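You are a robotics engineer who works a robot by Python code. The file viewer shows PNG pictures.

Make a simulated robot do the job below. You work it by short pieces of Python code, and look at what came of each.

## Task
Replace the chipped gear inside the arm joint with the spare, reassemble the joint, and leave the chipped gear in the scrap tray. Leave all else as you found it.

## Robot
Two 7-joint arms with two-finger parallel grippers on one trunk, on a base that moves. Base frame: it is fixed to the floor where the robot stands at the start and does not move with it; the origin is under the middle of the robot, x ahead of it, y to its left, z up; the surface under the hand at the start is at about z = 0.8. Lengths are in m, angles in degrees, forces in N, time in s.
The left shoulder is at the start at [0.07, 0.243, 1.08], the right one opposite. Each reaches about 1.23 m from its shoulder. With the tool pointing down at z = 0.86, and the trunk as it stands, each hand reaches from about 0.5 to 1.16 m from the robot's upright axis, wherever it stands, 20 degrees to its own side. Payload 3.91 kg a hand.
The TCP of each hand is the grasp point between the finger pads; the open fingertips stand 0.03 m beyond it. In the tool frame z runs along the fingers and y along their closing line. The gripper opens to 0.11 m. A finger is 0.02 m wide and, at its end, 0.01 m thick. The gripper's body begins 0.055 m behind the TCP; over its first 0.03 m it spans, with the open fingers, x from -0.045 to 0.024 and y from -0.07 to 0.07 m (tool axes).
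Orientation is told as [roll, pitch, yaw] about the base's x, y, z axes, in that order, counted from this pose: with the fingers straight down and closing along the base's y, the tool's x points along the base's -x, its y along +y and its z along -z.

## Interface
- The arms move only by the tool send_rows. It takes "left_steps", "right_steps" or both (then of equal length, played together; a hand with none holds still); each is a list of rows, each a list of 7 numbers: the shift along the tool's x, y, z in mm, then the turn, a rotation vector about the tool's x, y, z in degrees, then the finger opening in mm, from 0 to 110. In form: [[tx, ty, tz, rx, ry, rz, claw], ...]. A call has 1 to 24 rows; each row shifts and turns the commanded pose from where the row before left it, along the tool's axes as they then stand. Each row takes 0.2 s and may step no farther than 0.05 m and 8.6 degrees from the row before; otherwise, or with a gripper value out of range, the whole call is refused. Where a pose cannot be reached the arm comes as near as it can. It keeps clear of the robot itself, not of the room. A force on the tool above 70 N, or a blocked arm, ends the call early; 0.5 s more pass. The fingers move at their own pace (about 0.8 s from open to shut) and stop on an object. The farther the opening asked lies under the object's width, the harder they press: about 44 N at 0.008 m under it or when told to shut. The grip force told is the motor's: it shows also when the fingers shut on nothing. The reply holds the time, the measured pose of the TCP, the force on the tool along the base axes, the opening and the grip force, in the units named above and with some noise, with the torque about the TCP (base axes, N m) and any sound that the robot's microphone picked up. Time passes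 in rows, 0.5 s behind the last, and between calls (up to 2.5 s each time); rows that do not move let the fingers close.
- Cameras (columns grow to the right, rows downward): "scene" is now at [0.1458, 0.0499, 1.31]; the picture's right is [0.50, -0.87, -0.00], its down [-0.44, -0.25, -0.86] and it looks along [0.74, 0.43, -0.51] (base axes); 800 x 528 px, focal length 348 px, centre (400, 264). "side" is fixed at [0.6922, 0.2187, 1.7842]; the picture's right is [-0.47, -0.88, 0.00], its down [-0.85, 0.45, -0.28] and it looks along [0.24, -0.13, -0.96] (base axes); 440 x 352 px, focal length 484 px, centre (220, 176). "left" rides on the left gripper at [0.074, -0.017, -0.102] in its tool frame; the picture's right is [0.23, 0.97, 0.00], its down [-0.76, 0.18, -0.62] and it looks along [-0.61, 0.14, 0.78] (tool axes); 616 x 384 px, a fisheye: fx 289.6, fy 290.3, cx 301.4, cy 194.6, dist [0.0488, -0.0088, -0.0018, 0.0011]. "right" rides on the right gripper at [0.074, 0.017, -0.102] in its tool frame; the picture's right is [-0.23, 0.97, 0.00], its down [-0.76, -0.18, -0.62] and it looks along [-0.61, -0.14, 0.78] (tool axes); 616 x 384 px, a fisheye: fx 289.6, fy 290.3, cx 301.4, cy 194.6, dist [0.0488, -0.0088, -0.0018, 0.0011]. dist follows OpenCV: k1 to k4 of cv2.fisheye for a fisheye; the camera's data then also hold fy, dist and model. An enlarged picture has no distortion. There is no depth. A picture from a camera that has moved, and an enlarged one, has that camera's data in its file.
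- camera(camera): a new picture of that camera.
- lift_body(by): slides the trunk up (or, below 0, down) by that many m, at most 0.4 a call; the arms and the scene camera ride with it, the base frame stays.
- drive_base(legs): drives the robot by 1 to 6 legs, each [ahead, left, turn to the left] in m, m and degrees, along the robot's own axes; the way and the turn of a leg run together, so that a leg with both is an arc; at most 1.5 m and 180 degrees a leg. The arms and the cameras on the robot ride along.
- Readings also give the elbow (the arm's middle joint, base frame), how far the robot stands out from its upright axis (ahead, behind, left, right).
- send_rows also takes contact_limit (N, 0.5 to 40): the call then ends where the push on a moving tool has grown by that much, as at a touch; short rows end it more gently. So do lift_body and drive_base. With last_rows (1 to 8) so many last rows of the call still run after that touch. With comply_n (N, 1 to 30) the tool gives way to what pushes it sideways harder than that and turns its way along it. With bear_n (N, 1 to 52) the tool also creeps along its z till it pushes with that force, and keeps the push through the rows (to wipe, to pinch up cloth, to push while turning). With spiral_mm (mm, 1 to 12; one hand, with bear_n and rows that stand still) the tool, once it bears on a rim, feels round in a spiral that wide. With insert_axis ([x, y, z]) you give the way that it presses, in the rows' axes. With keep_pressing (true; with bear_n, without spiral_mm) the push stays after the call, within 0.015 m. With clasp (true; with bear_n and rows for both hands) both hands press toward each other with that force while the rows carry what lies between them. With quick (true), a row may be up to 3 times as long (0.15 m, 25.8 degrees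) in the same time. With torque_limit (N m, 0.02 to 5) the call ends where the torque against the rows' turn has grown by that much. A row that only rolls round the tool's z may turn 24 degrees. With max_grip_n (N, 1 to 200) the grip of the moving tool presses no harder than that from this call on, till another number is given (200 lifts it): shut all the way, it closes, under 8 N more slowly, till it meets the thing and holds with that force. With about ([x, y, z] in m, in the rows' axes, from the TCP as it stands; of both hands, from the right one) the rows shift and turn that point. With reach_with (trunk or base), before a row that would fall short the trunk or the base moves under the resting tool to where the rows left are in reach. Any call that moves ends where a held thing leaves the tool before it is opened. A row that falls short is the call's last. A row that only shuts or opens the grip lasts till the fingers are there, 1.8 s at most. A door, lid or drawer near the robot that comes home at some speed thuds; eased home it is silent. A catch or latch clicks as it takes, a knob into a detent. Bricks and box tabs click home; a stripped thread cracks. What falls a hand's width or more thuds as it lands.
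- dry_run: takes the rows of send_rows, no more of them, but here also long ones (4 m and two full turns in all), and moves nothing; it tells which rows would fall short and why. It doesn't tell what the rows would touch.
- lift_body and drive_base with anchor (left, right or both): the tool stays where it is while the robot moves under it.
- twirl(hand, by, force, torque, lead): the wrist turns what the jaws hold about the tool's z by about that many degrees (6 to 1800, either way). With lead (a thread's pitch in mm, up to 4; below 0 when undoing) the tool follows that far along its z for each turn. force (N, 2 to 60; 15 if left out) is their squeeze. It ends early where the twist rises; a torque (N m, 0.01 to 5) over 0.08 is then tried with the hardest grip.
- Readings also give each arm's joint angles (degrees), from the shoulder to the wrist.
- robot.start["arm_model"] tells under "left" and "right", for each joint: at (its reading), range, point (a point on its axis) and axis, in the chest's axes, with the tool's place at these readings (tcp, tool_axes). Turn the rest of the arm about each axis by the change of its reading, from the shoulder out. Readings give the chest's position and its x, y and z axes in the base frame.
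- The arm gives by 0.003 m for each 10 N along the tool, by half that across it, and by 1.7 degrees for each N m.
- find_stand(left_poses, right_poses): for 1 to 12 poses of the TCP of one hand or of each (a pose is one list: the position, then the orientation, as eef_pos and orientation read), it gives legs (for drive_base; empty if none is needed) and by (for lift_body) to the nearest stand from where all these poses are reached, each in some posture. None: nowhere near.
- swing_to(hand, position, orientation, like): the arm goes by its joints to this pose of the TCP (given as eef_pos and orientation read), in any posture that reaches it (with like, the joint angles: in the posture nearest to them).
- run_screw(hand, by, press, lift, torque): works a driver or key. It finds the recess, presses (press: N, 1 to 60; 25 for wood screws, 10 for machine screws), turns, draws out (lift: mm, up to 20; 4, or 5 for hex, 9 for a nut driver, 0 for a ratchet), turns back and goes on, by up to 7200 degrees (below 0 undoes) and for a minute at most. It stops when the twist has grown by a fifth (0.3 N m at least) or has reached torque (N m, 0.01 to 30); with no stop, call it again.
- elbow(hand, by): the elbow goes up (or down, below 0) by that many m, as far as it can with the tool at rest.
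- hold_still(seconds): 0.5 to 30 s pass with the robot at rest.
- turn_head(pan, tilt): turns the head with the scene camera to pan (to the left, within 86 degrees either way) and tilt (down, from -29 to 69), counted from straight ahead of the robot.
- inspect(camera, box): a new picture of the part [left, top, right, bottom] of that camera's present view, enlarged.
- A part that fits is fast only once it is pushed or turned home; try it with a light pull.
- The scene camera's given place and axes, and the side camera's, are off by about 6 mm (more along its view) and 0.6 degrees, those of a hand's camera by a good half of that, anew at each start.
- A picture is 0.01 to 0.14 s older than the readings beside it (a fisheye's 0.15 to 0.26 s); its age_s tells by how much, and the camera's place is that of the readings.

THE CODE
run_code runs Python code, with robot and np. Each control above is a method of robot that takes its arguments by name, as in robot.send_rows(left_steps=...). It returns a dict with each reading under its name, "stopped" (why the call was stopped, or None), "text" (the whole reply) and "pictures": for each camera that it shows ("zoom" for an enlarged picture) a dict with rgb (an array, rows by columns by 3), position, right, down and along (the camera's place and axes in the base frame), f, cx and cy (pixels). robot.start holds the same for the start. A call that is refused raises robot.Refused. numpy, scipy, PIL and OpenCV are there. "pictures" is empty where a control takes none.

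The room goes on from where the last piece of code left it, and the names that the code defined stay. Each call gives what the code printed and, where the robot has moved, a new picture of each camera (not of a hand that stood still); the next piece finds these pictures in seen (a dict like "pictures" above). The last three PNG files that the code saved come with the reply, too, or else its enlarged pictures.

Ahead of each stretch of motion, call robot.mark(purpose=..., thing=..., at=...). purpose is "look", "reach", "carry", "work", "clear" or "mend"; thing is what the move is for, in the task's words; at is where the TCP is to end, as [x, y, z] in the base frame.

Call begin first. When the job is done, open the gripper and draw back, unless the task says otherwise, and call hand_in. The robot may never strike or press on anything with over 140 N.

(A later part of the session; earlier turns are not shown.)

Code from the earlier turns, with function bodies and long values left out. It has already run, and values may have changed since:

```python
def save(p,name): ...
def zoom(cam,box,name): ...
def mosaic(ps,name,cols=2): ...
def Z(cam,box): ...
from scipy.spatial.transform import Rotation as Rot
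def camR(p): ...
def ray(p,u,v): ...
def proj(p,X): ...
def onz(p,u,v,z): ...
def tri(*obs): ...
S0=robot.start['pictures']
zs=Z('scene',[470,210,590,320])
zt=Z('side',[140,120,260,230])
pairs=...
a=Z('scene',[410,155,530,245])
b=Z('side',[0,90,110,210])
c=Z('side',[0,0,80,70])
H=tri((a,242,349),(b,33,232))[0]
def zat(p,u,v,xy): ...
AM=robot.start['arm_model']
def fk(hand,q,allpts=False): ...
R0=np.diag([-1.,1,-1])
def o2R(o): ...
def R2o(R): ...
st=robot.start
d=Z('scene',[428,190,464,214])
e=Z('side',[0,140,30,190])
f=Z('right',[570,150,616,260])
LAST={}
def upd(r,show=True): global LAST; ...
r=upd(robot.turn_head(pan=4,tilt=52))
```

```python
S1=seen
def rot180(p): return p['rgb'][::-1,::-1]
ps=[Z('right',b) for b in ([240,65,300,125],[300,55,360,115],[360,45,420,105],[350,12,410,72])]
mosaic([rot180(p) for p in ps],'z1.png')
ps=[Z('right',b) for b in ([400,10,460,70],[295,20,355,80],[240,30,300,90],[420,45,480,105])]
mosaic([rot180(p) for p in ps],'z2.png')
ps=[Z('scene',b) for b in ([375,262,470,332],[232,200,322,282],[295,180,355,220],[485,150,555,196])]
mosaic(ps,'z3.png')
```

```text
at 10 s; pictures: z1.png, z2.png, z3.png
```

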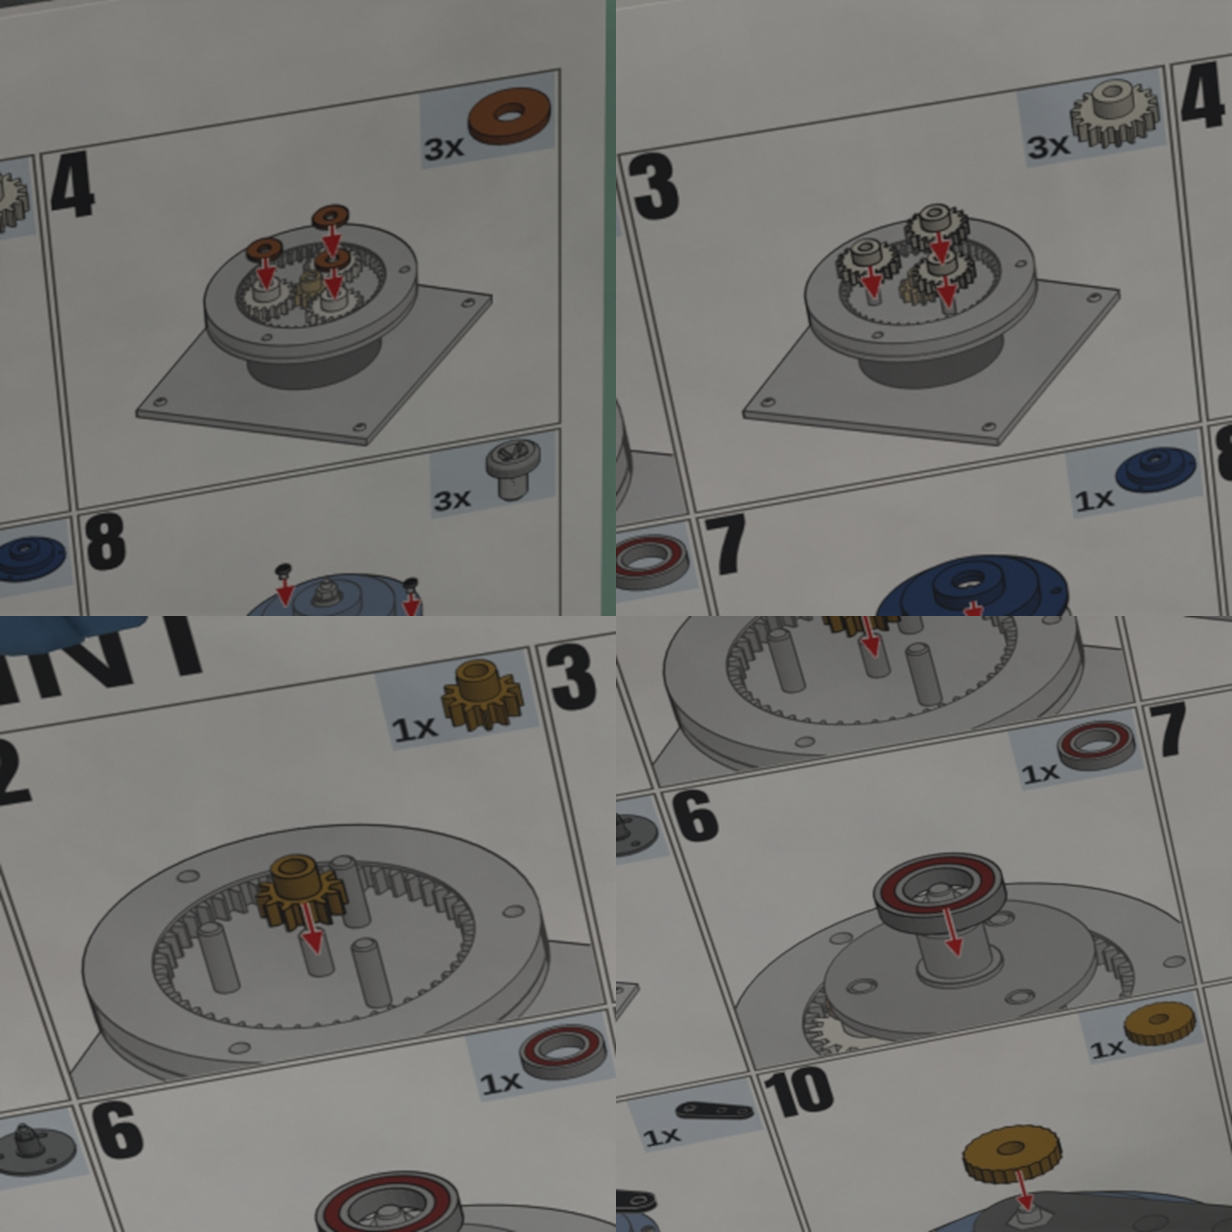

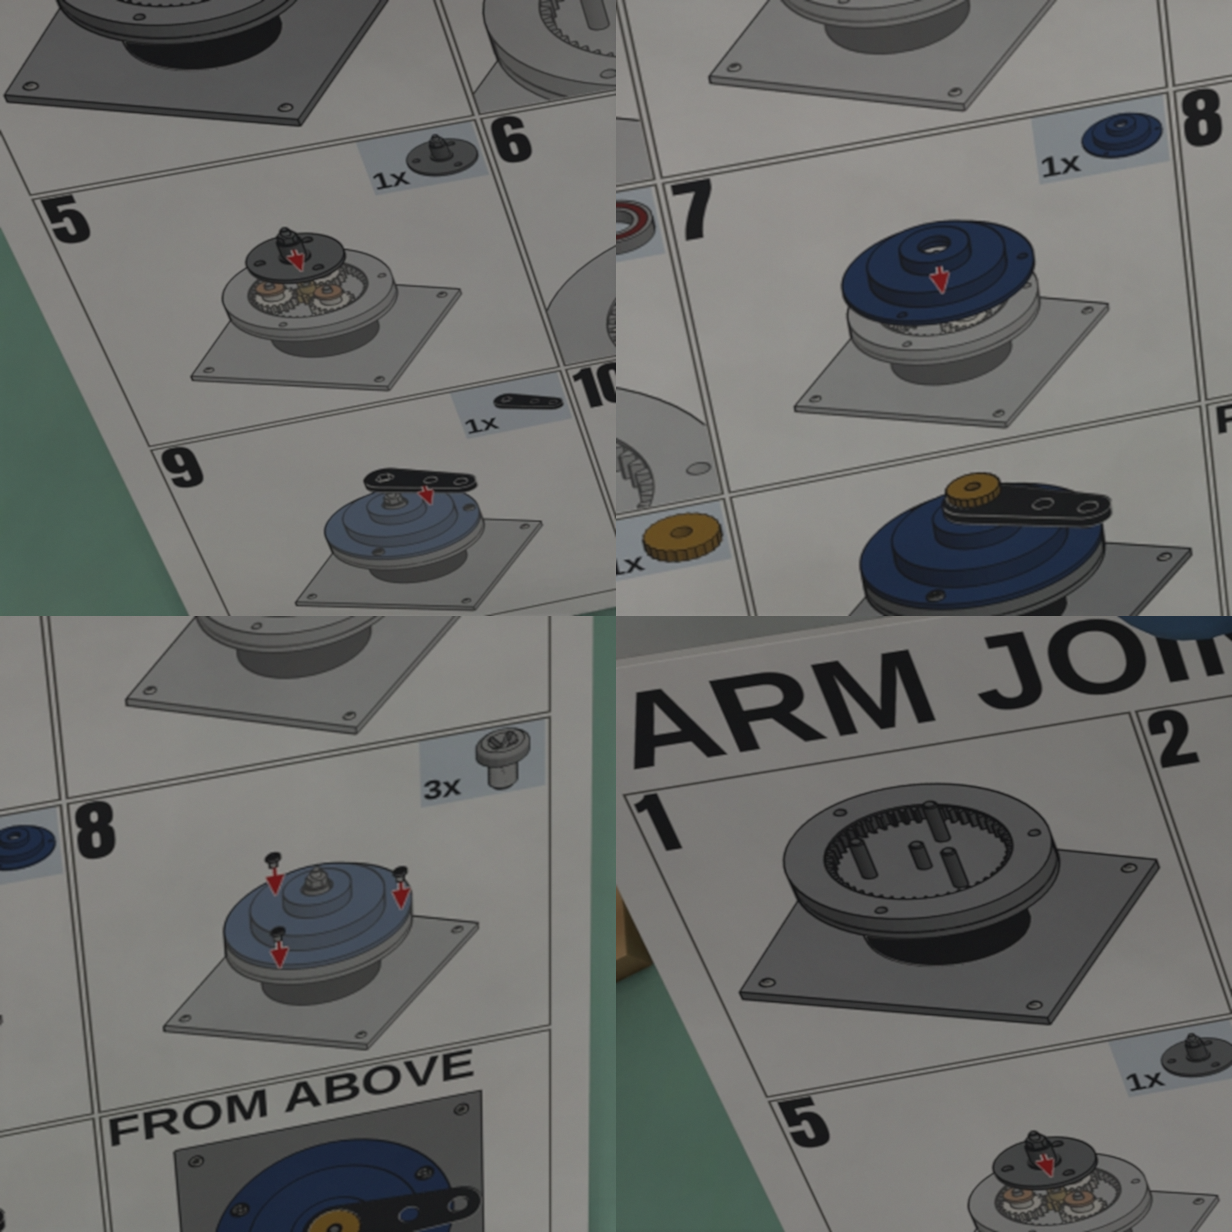

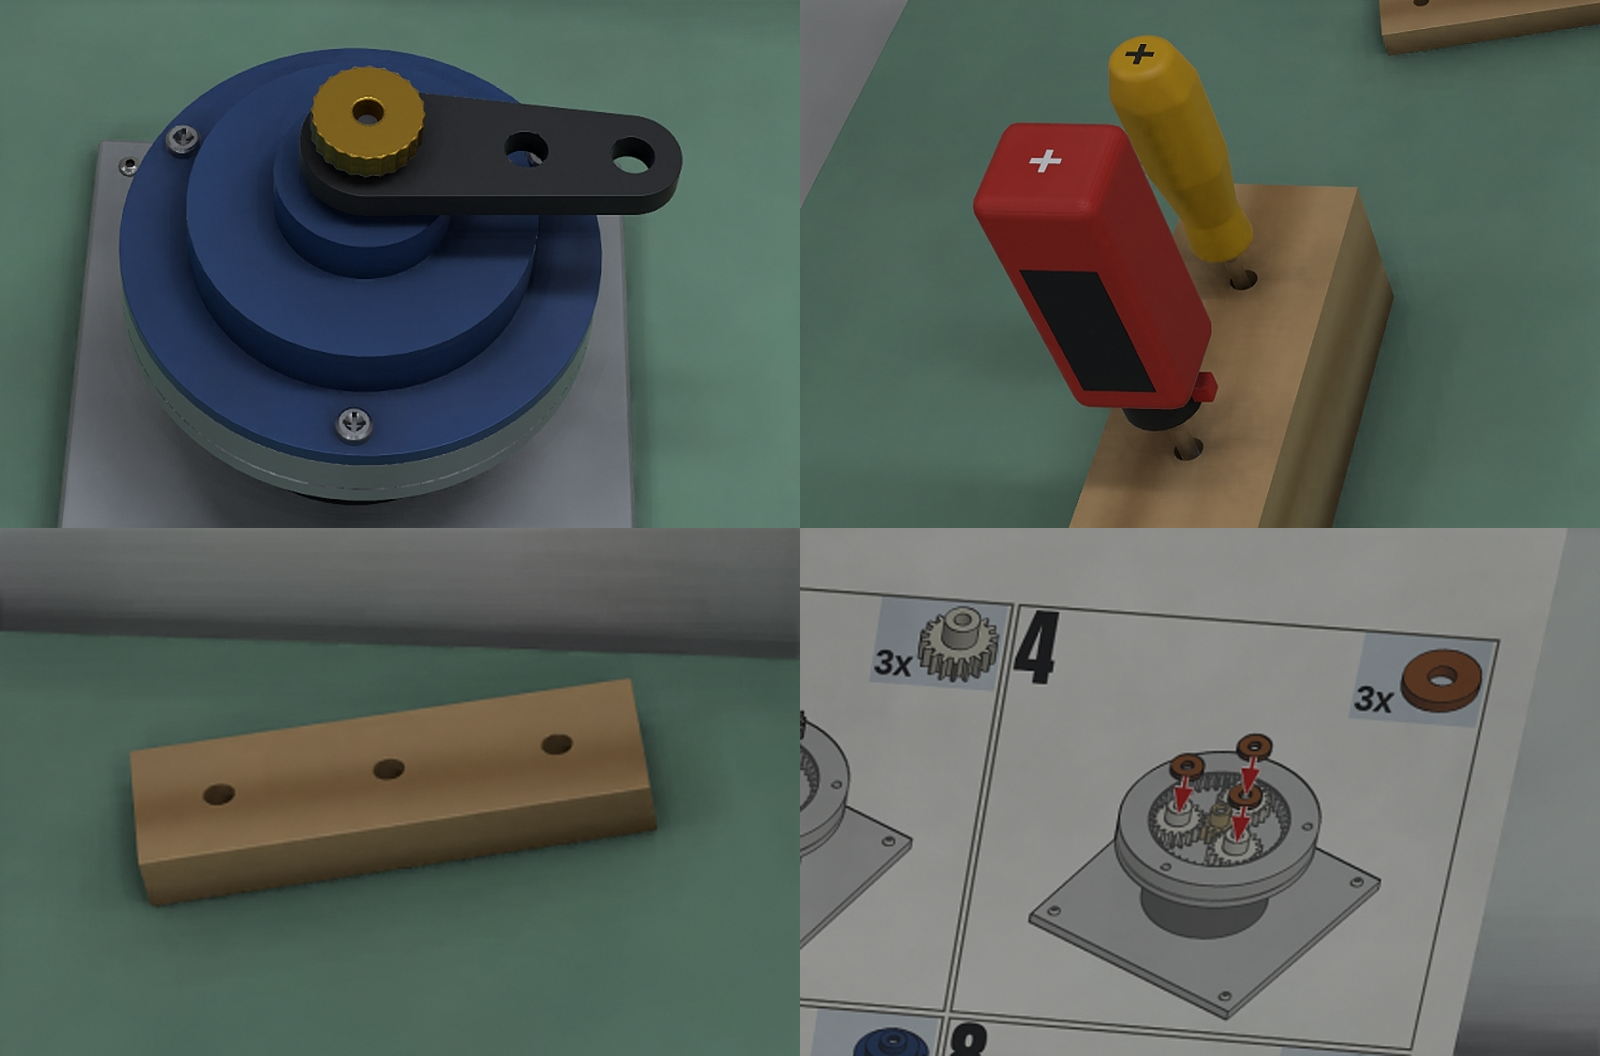

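```python
rs=[robot.camera(camera='right') for i in range(6)]
print(rs[0].keys()); print(rs[0]['text'])
for r in rs:
    p=r['pictures']['right']; print(p['position'],p['along'],p['right'],r.get('right_eef_pos'),r.get('right_orientation'))
for i in range(3):
    r=robot.inspect(camera='right',box=[160,135,230,205]); p=r['pictures']['zoom']; print({a:b for a,b in p.items() if a!='rgb'})
print(r['text'])
a=Z('right',[150,135,230,215]); b=Z('right',[395,90,475,170]); c=Z('left',[140,95,220,175]); d=Z('left',[385,140,465,220])
mosaic([a,b,c,d],'z1.png')
```

```text
dict_keys(['stopped', 'text', 'taken', 'pictures'])
taken
[ 1.0435 -0.0486  1.4523] [ 0.5282 -0.3319 -0.7815] [ 0.527   0.8498 -0.0046] None None
[ 1.0435 -0.0486  1.4523] [ 0.5282 -0.3319 -0.7815] [ 0.527   0.8498 -0.0046] None None
[ 1.0435 -0.0486  1.4523] [ 0.5282 -0.3319 -0.7815] [ 0.527   0.8498 -0.0046] None None
[ 1.0435 -0.0486  1.4523] [ 0.5282 -0.3319 -0.7815] [ 0.527   0.8498 -0.0046] None None
[ 1.0435 -0.0486  1.4523] [ 0.5282 -0.3319 -0.7815] [ 0.527   0.8498 -0.0046] None None
[ 1.0435 -0.0486  1.4523] [ 0.5282 -0.3319 -0.7815] [ 0.527   0.8498 -0.0046] None None
{'position': array([ 1.0435, -0.0486,  1.4523]), 'right': array([ 0.527 ,  0.8498, -0.0046]), 'down': array([ 0.6657, -0.4094,  0.6239]), 'along': array([ 0.5282, -0.3319, -0.7815]), 'f': 2195.5, 'cx': 1167.1, 'cy': 510.8, 'age_s': 0.187}
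{'position': array([ 1.0435, -0.0486,  1.4523]), 'right': array([ 0.527 ,  0.8498, -0.0046]), 'down': array([ 0.6657, -0.4094,  0.6239]), 'along': array([ 0.5282, -0.3319, -0.7815]), 'f': 2195.5, 'cx': 1167.1, 'cy': 510.8, 'age_s': 0.187}
{'position': array([ 1.0435, -0.0486,  1.4523]), 'right': array([ 0.527 ,  0.8498, -0.0046]), 'down': array([ 0.6657, -0.4094,  0.6239]), 'along': array([ 0.5282, -0.3319, -0.7815]), 'f': 2195.5, 'cx': 1167.1, 'cy': 510.8, 'age_s': 0.187}
7.58 times; it has an f, cx and cy of its own
at 10 s; pictures: z1.png
```

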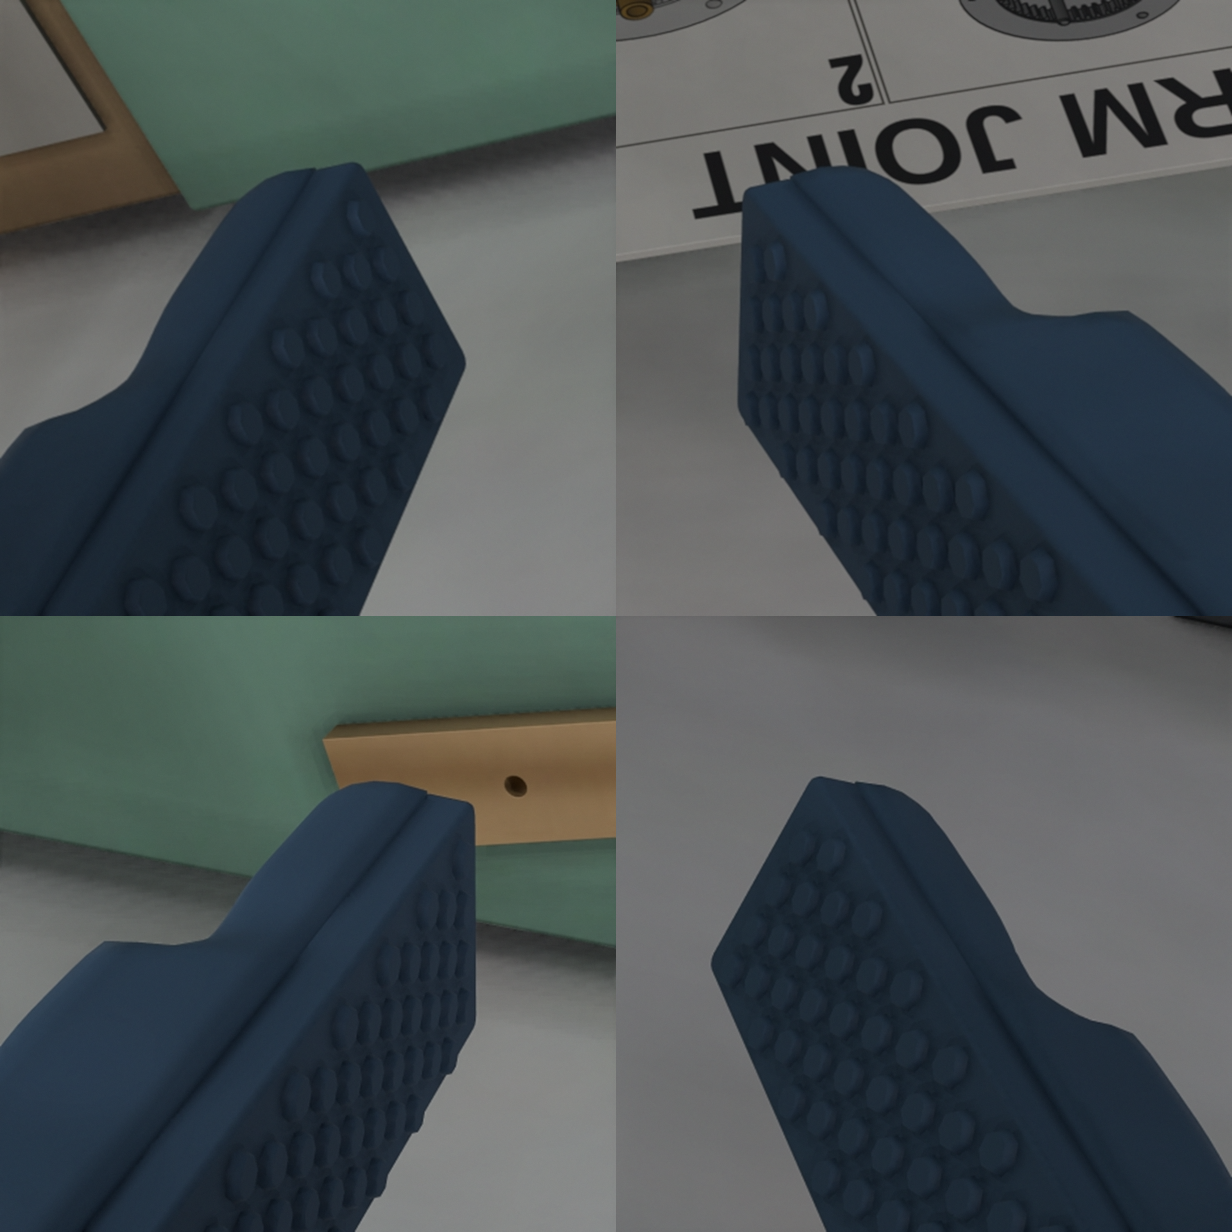

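```python
def T(R,p):
    M=np.eye(4); M[:3,:3]=R; M[:3,3]=p; return M
def camT(p): return T(camR(p),p['position'])
def toolT(r,h): return T(o2R(r[h+'_orientation']),r[h+'_eef_pos'])
MS={'left':[],'right':[]}
for h in MS:
    MS[h].append(np.linalg.inv(toolT(robot.start,h))@camT(S0[h])); MS[h].append(np.linalg.inv(toolT(LAST,h))@camT(S1[h]))
    for M in MS[h]: print(h,M[:3,3],M[:3,:3].T.ravel())
def Mrep(h):
    return T(Rot.from_matrix([M[:3,:3] for M in MS[h]]).mean().as_matrix(),np.mean([M[:3,3] for M in MS[h]],0))
FZ={'ra':a,'rb':b,'la':c,'lb':d}
for k,p in FZ.items():
    h='right' if k[0]=='r' else 'left'
    Tt=camT(p)@np.linalg.inv(Mrep(h)); sy=-1 if k[1]=='a' else 1
    print(k,[proj(p,(Tt@[sx*0.01,sy*0.055,0.03,1])[:3]) for sx in(1,-1)])
```

```text
left [ 0.0757 -0.0167 -0.1013] [ 0.2273  0.9738 -0.0004 -0.7611  0.1774 -0.6239 -0.6075  0.1421  0.7815]
left [ 0.0727 -0.0185 -0.1028] [ 0.2257  0.9742 -0.0013 -0.7632  0.176  -0.6218 -0.6055  0.1414  0.7832]
right [ 0.0721  0.0169 -0.1025] [-0.2251  0.9743  0.001  -0.7639 -0.1758 -0.6209 -0.6048 -0.1405  0.7839]
right [ 0.0742  0.0169 -0.1021] [-0.2267  0.974   0.0013 -0.7618 -0.1766 -0.6233 -0.6068 -0.1423  0.782 ]
ra [array([397.733 , 182.0609]), array([501.3375, 378.4365])]
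rb [array([ 74.1324, 232.0271]), array([ 73.4457, 445.7909])]
la [array([465.7877, 201.144 ]), array([465.7105, 422.963 ])]
lb [array([132.3927, 164.7362]), array([ 31.7474, 353.5969])]
at 10 s; pictures: none, as the robot has not moved
```

```python
for i in range(5):
    r=upd(robot.hold_still(seconds=0.5),False)
    for h in ['right','left']:
        p=robot.camera(camera=h)['pictures'][h]
        M=np.linalg.inv(toolT(r,h))@camT(p); MS[h].append(M)
        print(h,r[h+'_eef_pos'],r[h+'_orientation'],p['position'],p['along'],M[:3,3],r[h+'_joint angles'],r['robot x, y, heading'])
print(r['text'])
```

```text
right [1.1084, -0.0887, 1.3503] [-0.2, 0.0, -18.7] [ 1.0436 -0.0487  1.4522] [ 0.5282 -0.3319 -0.7815] [ 0.0742  0.0168 -0.102 ] [84.3, 37.1, -61.2, 98.6, -91.4, 115.5, -120.1] [0.4123, 0.3242, -18.5]
left [1.2797, 0.5373, 1.2912] [-0.1, 0.0, -18.6] [1.2049 0.5431 1.3941] [ 0.6186 -0.0605 -0.7834] [ 0.0727 -0.0185 -0.1029] [68.6, 60.6, -46.8, 100.4, 83.2, -115.3, 34.2] [0.4123, 0.3242, -18.5]
right [1.1083, -0.0887, 1.3503] [-0.2, 0.0, -18.7] [ 1.0435 -0.0487  1.4523] [ 0.5283 -0.3318 -0.7815] [ 0.0742  0.0168 -0.1021] [84.3, 37.1, -61.2, 98.6, -91.4, 115.5, -120.1] [0.4124, 0.3243, -18.5]
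left [1.2796, 0.5373, 1.2913] [-0.1, 0.0, -18.6] [1.2048 0.543  1.3941] [ 0.6186 -0.0605 -0.7834] [ 0.0727 -0.0186 -0.1028] [68.6, 60.6, -46.8, 100.4, 83.2, -115.3, 34.2] [0.4124, 0.3243, -18.5]
right [1.1083, -0.0887, 1.3503] [-0.2, 0.0, -18.7] [ 1.0435 -0.0487  1.4523] [ 0.5283 -0.3319 -0.7815] [ 0.0742  0.0168 -0.1021] [84.3, 37.1, -61.2, 98.6, -91.4, 115.5, -120.1] [0.4124, 0.3243, -18.5]
left [1.2796, 0.5373, 1.2912] [-0.1, 0.0, -18.6] [1.2049 0.543  1.3941] [ 0.6186 -0.0605 -0.7834] [ 0.0726 -0.0186 -0.1029] [68.6, 60.6, -46.8, 100.4, 83.2, -115.3, 34.2] [0.4124, 0.3243, -18.5]
right [1.1083, -0.0887, 1.3503] [-0.2, 0.0, -18.7] [ 1.0435 -0.0487  1.4523] [ 0.5283 -0.3319 -0.7815] [ 0.0742  0.0168 -0.1021] [84.3, 37.1, -61.2, 98.6, -91.4, 115.5, -120.1] [0.4123, 0.3243, -18.5]
left [1.2796, 0.5373, 1.2912] [-0.1, 0.0, -18.6] [1.2049 0.543  1.3941] [ 0.6186 -0.0605 -0.7834] [ 0.0726 -0.0186 -0.1029] [68.6, 60.6, -46.8, 100.4, 83.2, -115.3, 34.2] [0.4123, 0.3243, -18.5]
right [1.1083, -0.0887, 1.3503] [-0.2, 0.0, -18.7] [ 1.0435 -0.0487  1.4523] [ 0.5283 -0.3319 -0.7815] [ 0.0742  0.0168 -0.1021] [84.3, 37.1, -61.2, 98.6, -91.4, 115.5, -120.1] [0.4123, 0.3242, -18.5]
left [1.2796, 0.5373, 1.2912] [-0.1, 0.0, -18.6] [1.2049 0.543  1.3941] [ 0.6186 -0.0605 -0.7834] [ 0.0726 -0.0186 -0.1029] [68.6, 60.6, -46.8, 100.4, 83.2, -115.3, 34.2] [0.4123, 0.3242, -18.5]
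time: 12.7
left_eef_pos: [1.2796, 0.5373, 1.2912]
left_orientation: [-0.1, 0.0, -18.6]
left_contact_force: [-0.4, -0.4, 0.2]
left_mean force: [-0.34, -0.07, 0.22]
left_moment: [0.0, -0.02, -0.01]
left_width: 0.1101
left_gripper_force: 0.1
left_joint angles: [68.6, 60.6, -46.8, 100.4, 83.2, -115.3, 34.2]
left_elbow: [0.9654, 0.8775, 1.2805]
right_eef_pos: [1.1083, -0.0887, 1.3503]
right_orientation: [-0.2, 0.0, -18.7]
right_contact_force: [0.7, -0.3, 0.4]
right_mean force: [-0.19, -0.08, 0.27]
right_moment: [-0.04, -0.02, 0.01]
right_width: 0.1099
right_gripper_force: 0.1
right_joint angles: [84.3, 37.1, -61.2, 98.6, -91.4, 115.5, -120.1]
right_elbow: [0.7331, -0.3565, 1.3368]
trunk travel left (down, up): [-0.806, 0.134]
robot x, y, heading: [0.4123, 0.3242, -18.5]
stands out: [0.856, 0.27, 0.799, 0.637]
chest position: [0.4246, 0.3215, 1.3585]
chest axes: [[0.9477, -0.319, -0.01], [0.319, 0.9477, -0.0018], [0.0101, -0.0014, 0.9999]]
head pan, tilt: [4.1, 51.9]
at 13 s; pictures: scene, side
```

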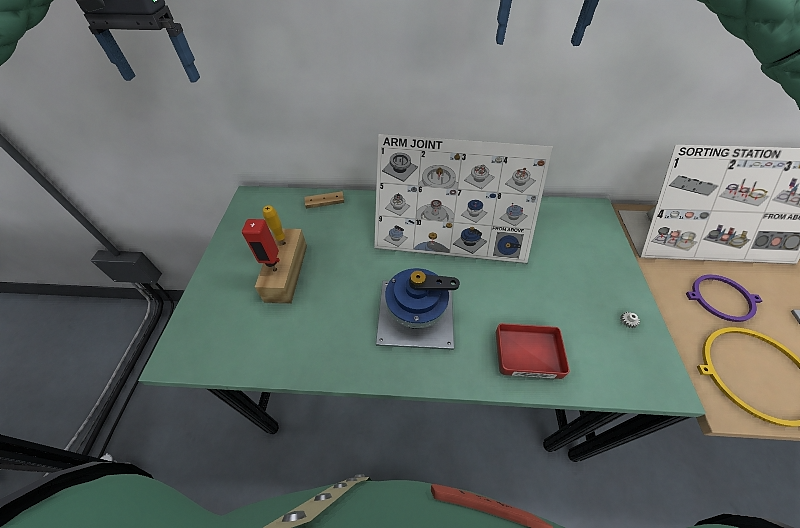

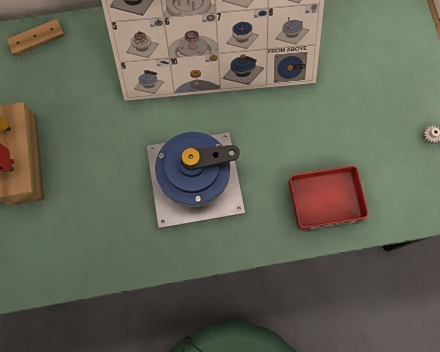

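```python
YT=-18.2
UH=np.array([np.cos(np.radians(YT)),np.sin(np.radians(YT)),0]); VH=np.array([-UH[1],UH[0],0]); ZH=np.array([0,0,1.])
def uv(u,v,z): return u*UH+v*VH+z*ZH
def touv(p): return np.array([np.dot(p,UH),np.dot(p,VH),p[2]])
def Ry(yaw): return o2R([0,0,yaw])
MREP={'left':T(Mrep('left')[:3,:3],[0.074,-0.017,-0.102]),'right':T(Mrep('right')[:3,:3],[0.074,0.017,-0.102])}
LOG=[]
def cur(h):
    p=robot.camera(camera=h)['pictures'][h]
    return camT(p)@np.linalg.inv(MREP[h])
def path(T0,wps,rad=0.04):
    # polyline with rounded corners -> dense points
    P=[T0[:3,3]]+[np.array(w,float) for w in wps]
    pts=[P[0]]
    for i in range(1,len(P)-1):
        a,b,c=P[i-1],P[i],P[i+1]; la,lc=np.linalg.norm(b-a),np.linalg.norm(c-b)
        rr=rad[i-1] if hasattr(rad,'__len__') else rad
        ra=min(rr,la*(0.5 if i>1 else 0.9)); rc=min(rr,lc*(0.5 if i<len(P)-2 else 0.9))
        s=b+(a-b)/la*ra; e=b+(c-b)/lc*rc
        for t in np.linspace(0,1,20): pts.append((1-t)**2*s+2*t*(1-t)*b+t*t*e)
    pts.append(P[-1]); pts=np.array(pts)
    L=np.r_[0,np.cumsum(np.linalg.norm(np.diff(pts,axis=0),axis=1))]
    return pts,L
def ease(t,a=0.3):
    v=1/(1-a)
    return np.where(t<a,v*t*t/(2*a),np.where(t>1-a,1-v*(1-t)**2/(2*a),v*(t-a/2)))
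CLAW={'left':110.,'right':110.}
def plan(h,wps,R=None,claw=None,n=None,step=0.04,rad=0.04,turn=(0,1),cl=(0,1),rv=None,T0=None,rstep=7.5):
    T0=cur(h) if T0 is None else T0
    pts,L=path(T0,wps,rad)
    Rs=T0[:3,:3]; Re=Rs if R is None else R
    w=Rot.from_matrix(Rs.T@Re).as_rotvec()
    if rv is not None and np.sign(w[2])!=np.sign(rv):   # go the long way round
        an=np.linalg.norm(w); w=w/an*(an-2*np.pi)
    def gen(n):
        t=np.arange(1,n+1)/n; s=ease(t) if n>2 else t
        rows=[]; Pp=T0[:3,3]; Rp=Rs; c0=CLAW[h]; c1=c0 if claw is None else claw
        for si in s:
            P=np.array([np.interp(si*L[-1],L,pts[:,k]) for k in range(3)])
            f=np.clip((si-turn[0])/(turn[1]-turn[0]),0,1); Rn=Rs@Rot.from_rotvec(w*f).as_matrix()
            g=np.clip((si-cl[0])/(cl[1]-cl[0]),0,1)
            c=c0+(c1-c0)*g
            if abs(c1-c0)<30: c=c1 if g>0 else c0
            rows.append([float(x) for x in np.r_[Rp.T@(P-Pp)*1000,np.degrees(Rot.from_matrix(Rp.T@Rn).as_rotvec()),c]])
            Pp,Rp=P,Rn
        return rows
    if n is not None: return gen(n)
    for n in range(1,80):
        rows=gen(n); A=np.array(rows)
        if np.linalg.norm(A[:,:3],axis=1).max()<=step*1000 and np.linalg.norm(A[:,3:6],axis=1).max()<=rstep: return rows
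def brief(r,hs):
    print('t',r['time'],'stopped:',r['stopped'])
    for l in r['text'].split('\n'):
        if not any(l.startswith(x) for x in('time','left_','right_','trunk travel','robot x','stands out','chest ','head pan')): print('  >',l)
    for h in hs:
        Tc=cur(h)
        LOG.append((h,r['time'],Tc,toolT(r,h),r[h+'_joint angles']))
        print(' ',h,'cam-pose',Tc[:3,3],R2o(Tc[:3,:3]).round(2),'read',r[h+'_eef_pos'],r[h+'_orientation'],'F',r[h+'_contact_force'],r.get(h+'_mean force',''),'M',r[h+'_moment'],'w',r[h+'_width'],'g',r[h+'_gripper_force'],'q',r[h+'_joint angles'])
def send(left=None,right=None,**kw):
    n=len(left or right); hs=[h for h,x in(('left',left),('right',right)) if x]
    k=(n+23)//24; m=(n+k-1)//k
    for i in range(0,n,m):
        a={}
        if left: a['left_steps']=left[i:i+m]
        if right: a['right_steps']=right[i:i+m]
        r=upd(robot.send_rows(**a,**kw),False)
        if r['stopped']: break
    if left: CLAW['left']=left[-1][6]
    if right: CLAW['right']=right[-1][6]
    brief(r,hs); return r
def both(la,ra,**kw):
    n=max(len(plan('left',**la)),len(plan('right',**ra)))
    return send(plan('left',n=n,**la),plan('right',n=n,**ra),**kw)
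def go(h,wps,sk={},**kw):
    return send(**{h:plan(h,wps,**kw)},**sk)
def dry(h,rows):
    print(robot.dry_run(**{h+'_steps':rows[:24]})['text'])
# extra calibration pictures from this stand before moving
CAL={}
CAL['s0_joint']=zs; CAL['side_joint']=zt
CAL['s1_joint']=Z('scene',[365,262,475,355]); CAL['s1_drv']=Z('scene',[232,200,322,305]); CAL['s1_strip']=Z('scene',[295,180,355,220]); CAL['l1_strip']=Z('left',[175,80,245,135])
la=dict(wps=[[1.1283,0.4553,1.17],[1.1283,0.4553,1.10]],R=Ry(YT),claw=75)
ra=dict(wps=[[0.957,0.139,1.15],[0.957,0.139,1.045]],R=Ry(YT),claw=50,rad=0.08)
dry('left',plan('left',**la)); dry('right',plan('right',**ra))
robot.mark(purpose='reach',thing='knurled nut of the arm joint',at=[0.957,0.139,1.045])
r=both(la,ra)
```

```text
every row is in reach
every row is in reach
t 17.3 stopped: None
  > left joints allow a turn about the tool's z of: [220.0, -120.0]
  > right joints allow a turn about the tool's z of: [270.0, -80.0]
  left cam-pose [1.1277 0.4559 1.0996] [ -0.01   0.11 -18.41] read [1.127, 0.4569, 1.1009] [0.0, 0.2, -18.4] F [0.2, -0.1, -1.0]  M [0.02, -0.03, -0.01] w 0.076 g 0.0 q [62.4, 66.5, -65.0, 122.2, 80.3, -95.2, 53.0]
  right cam-pose [0.9554 0.1384 1.0449] [  0.25   0.06 -17.95] read [0.9533, 0.1385, 1.046] [0.1, 0.2, -17.9] F [-0.4, -1.0, -0.2]  M [0.02, 0.01, 0.0] w 0.0503 g 0.2 q [78.2, 32.9, -91.8, 123.3, -103.1, 88.3, -89.9]
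at 17 s; pictures: scene, right, left, side, 069_zoom.png, 070_zoom.png, 071_zoom.png
```

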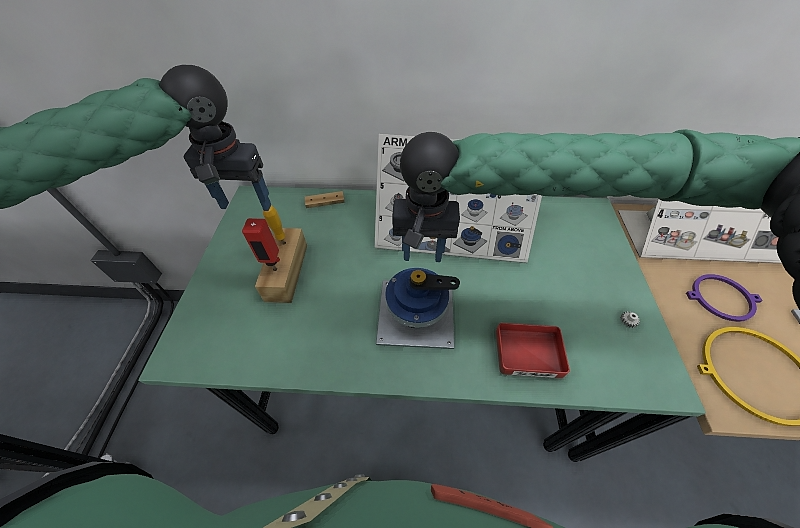

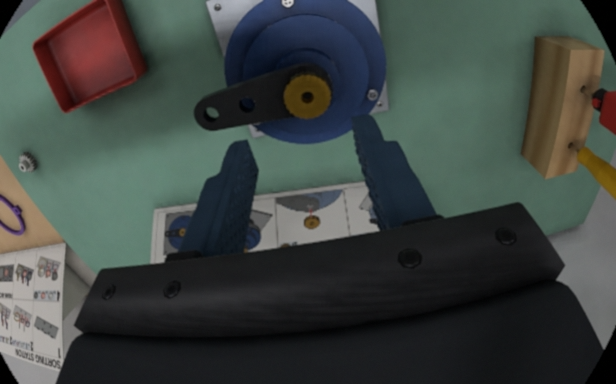

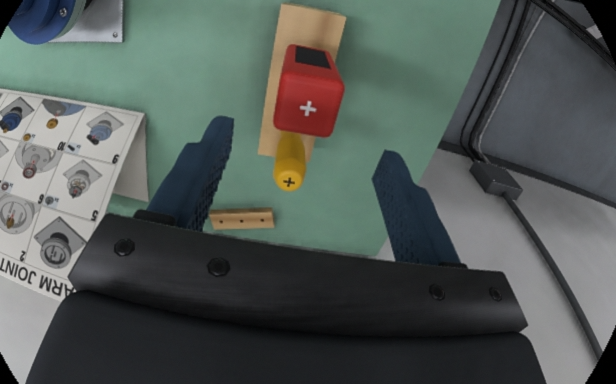

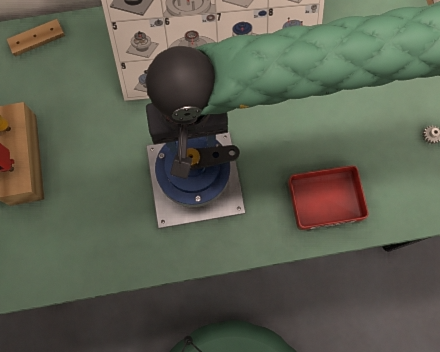

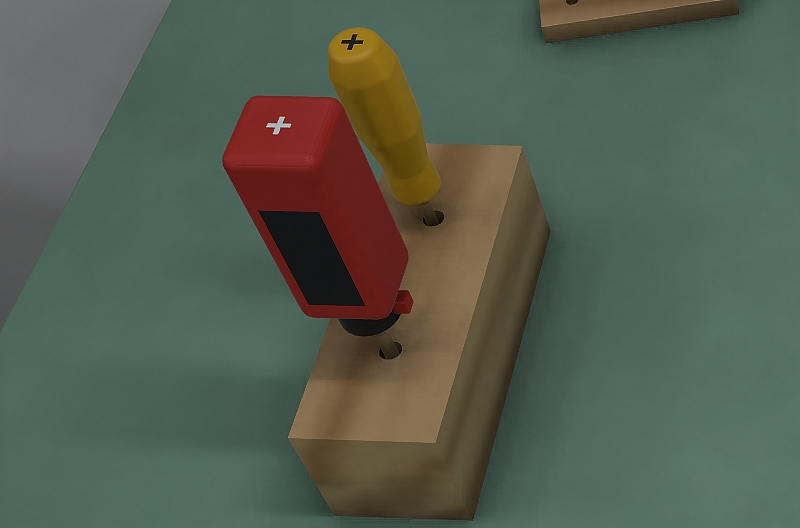

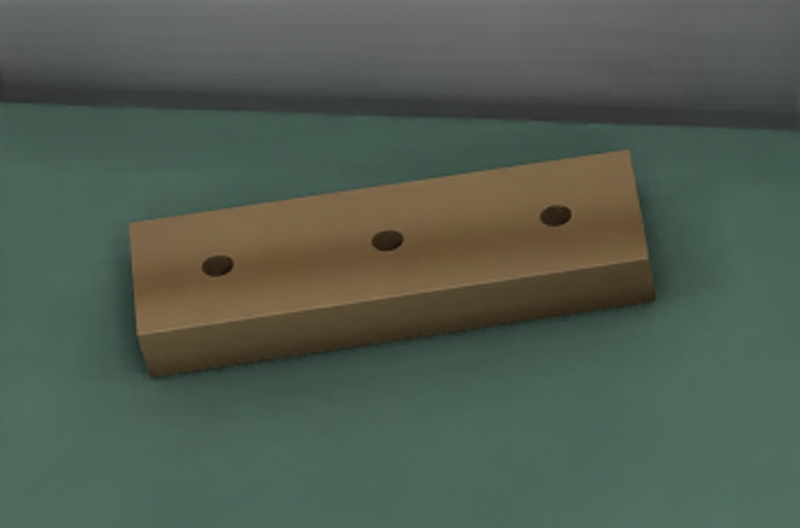

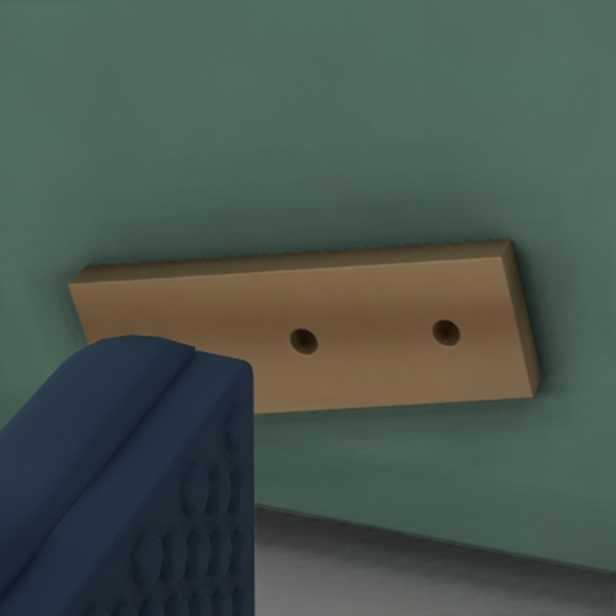

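```python
CAL['r2_joint']=Z('right',[190,0,400,150]); CAL['r2_nut']=Z('right',[265,55,350,140]); CAL['r2_fa']=Z('right',[200,120,280,200]); CAL['r2_fb']=Z('right',[325,85,405,165])
mosaic([CAL[k] for k in('r2_joint','r2_nut','r2_fa','r2_fb')],'z1.png')
CAL['l2_drv']=Z('left',[255,40,365,150]); CAL['l2_strip']=Z('left',[205,180,280,255]); CAL['l2_blk']=Z('left',[230,0,400,200]); CAL['r2_blk']=Z('right',[515,30,615,185])
mosaic([CAL[k] for k in('l2_drv','l2_strip','l2_blk','r2_blk')],'z2.png')
save(CAL['s1_joint'],'z3.png')
```

```text
at 17 s; pictures: z1.png, z2.png, z3.png
```

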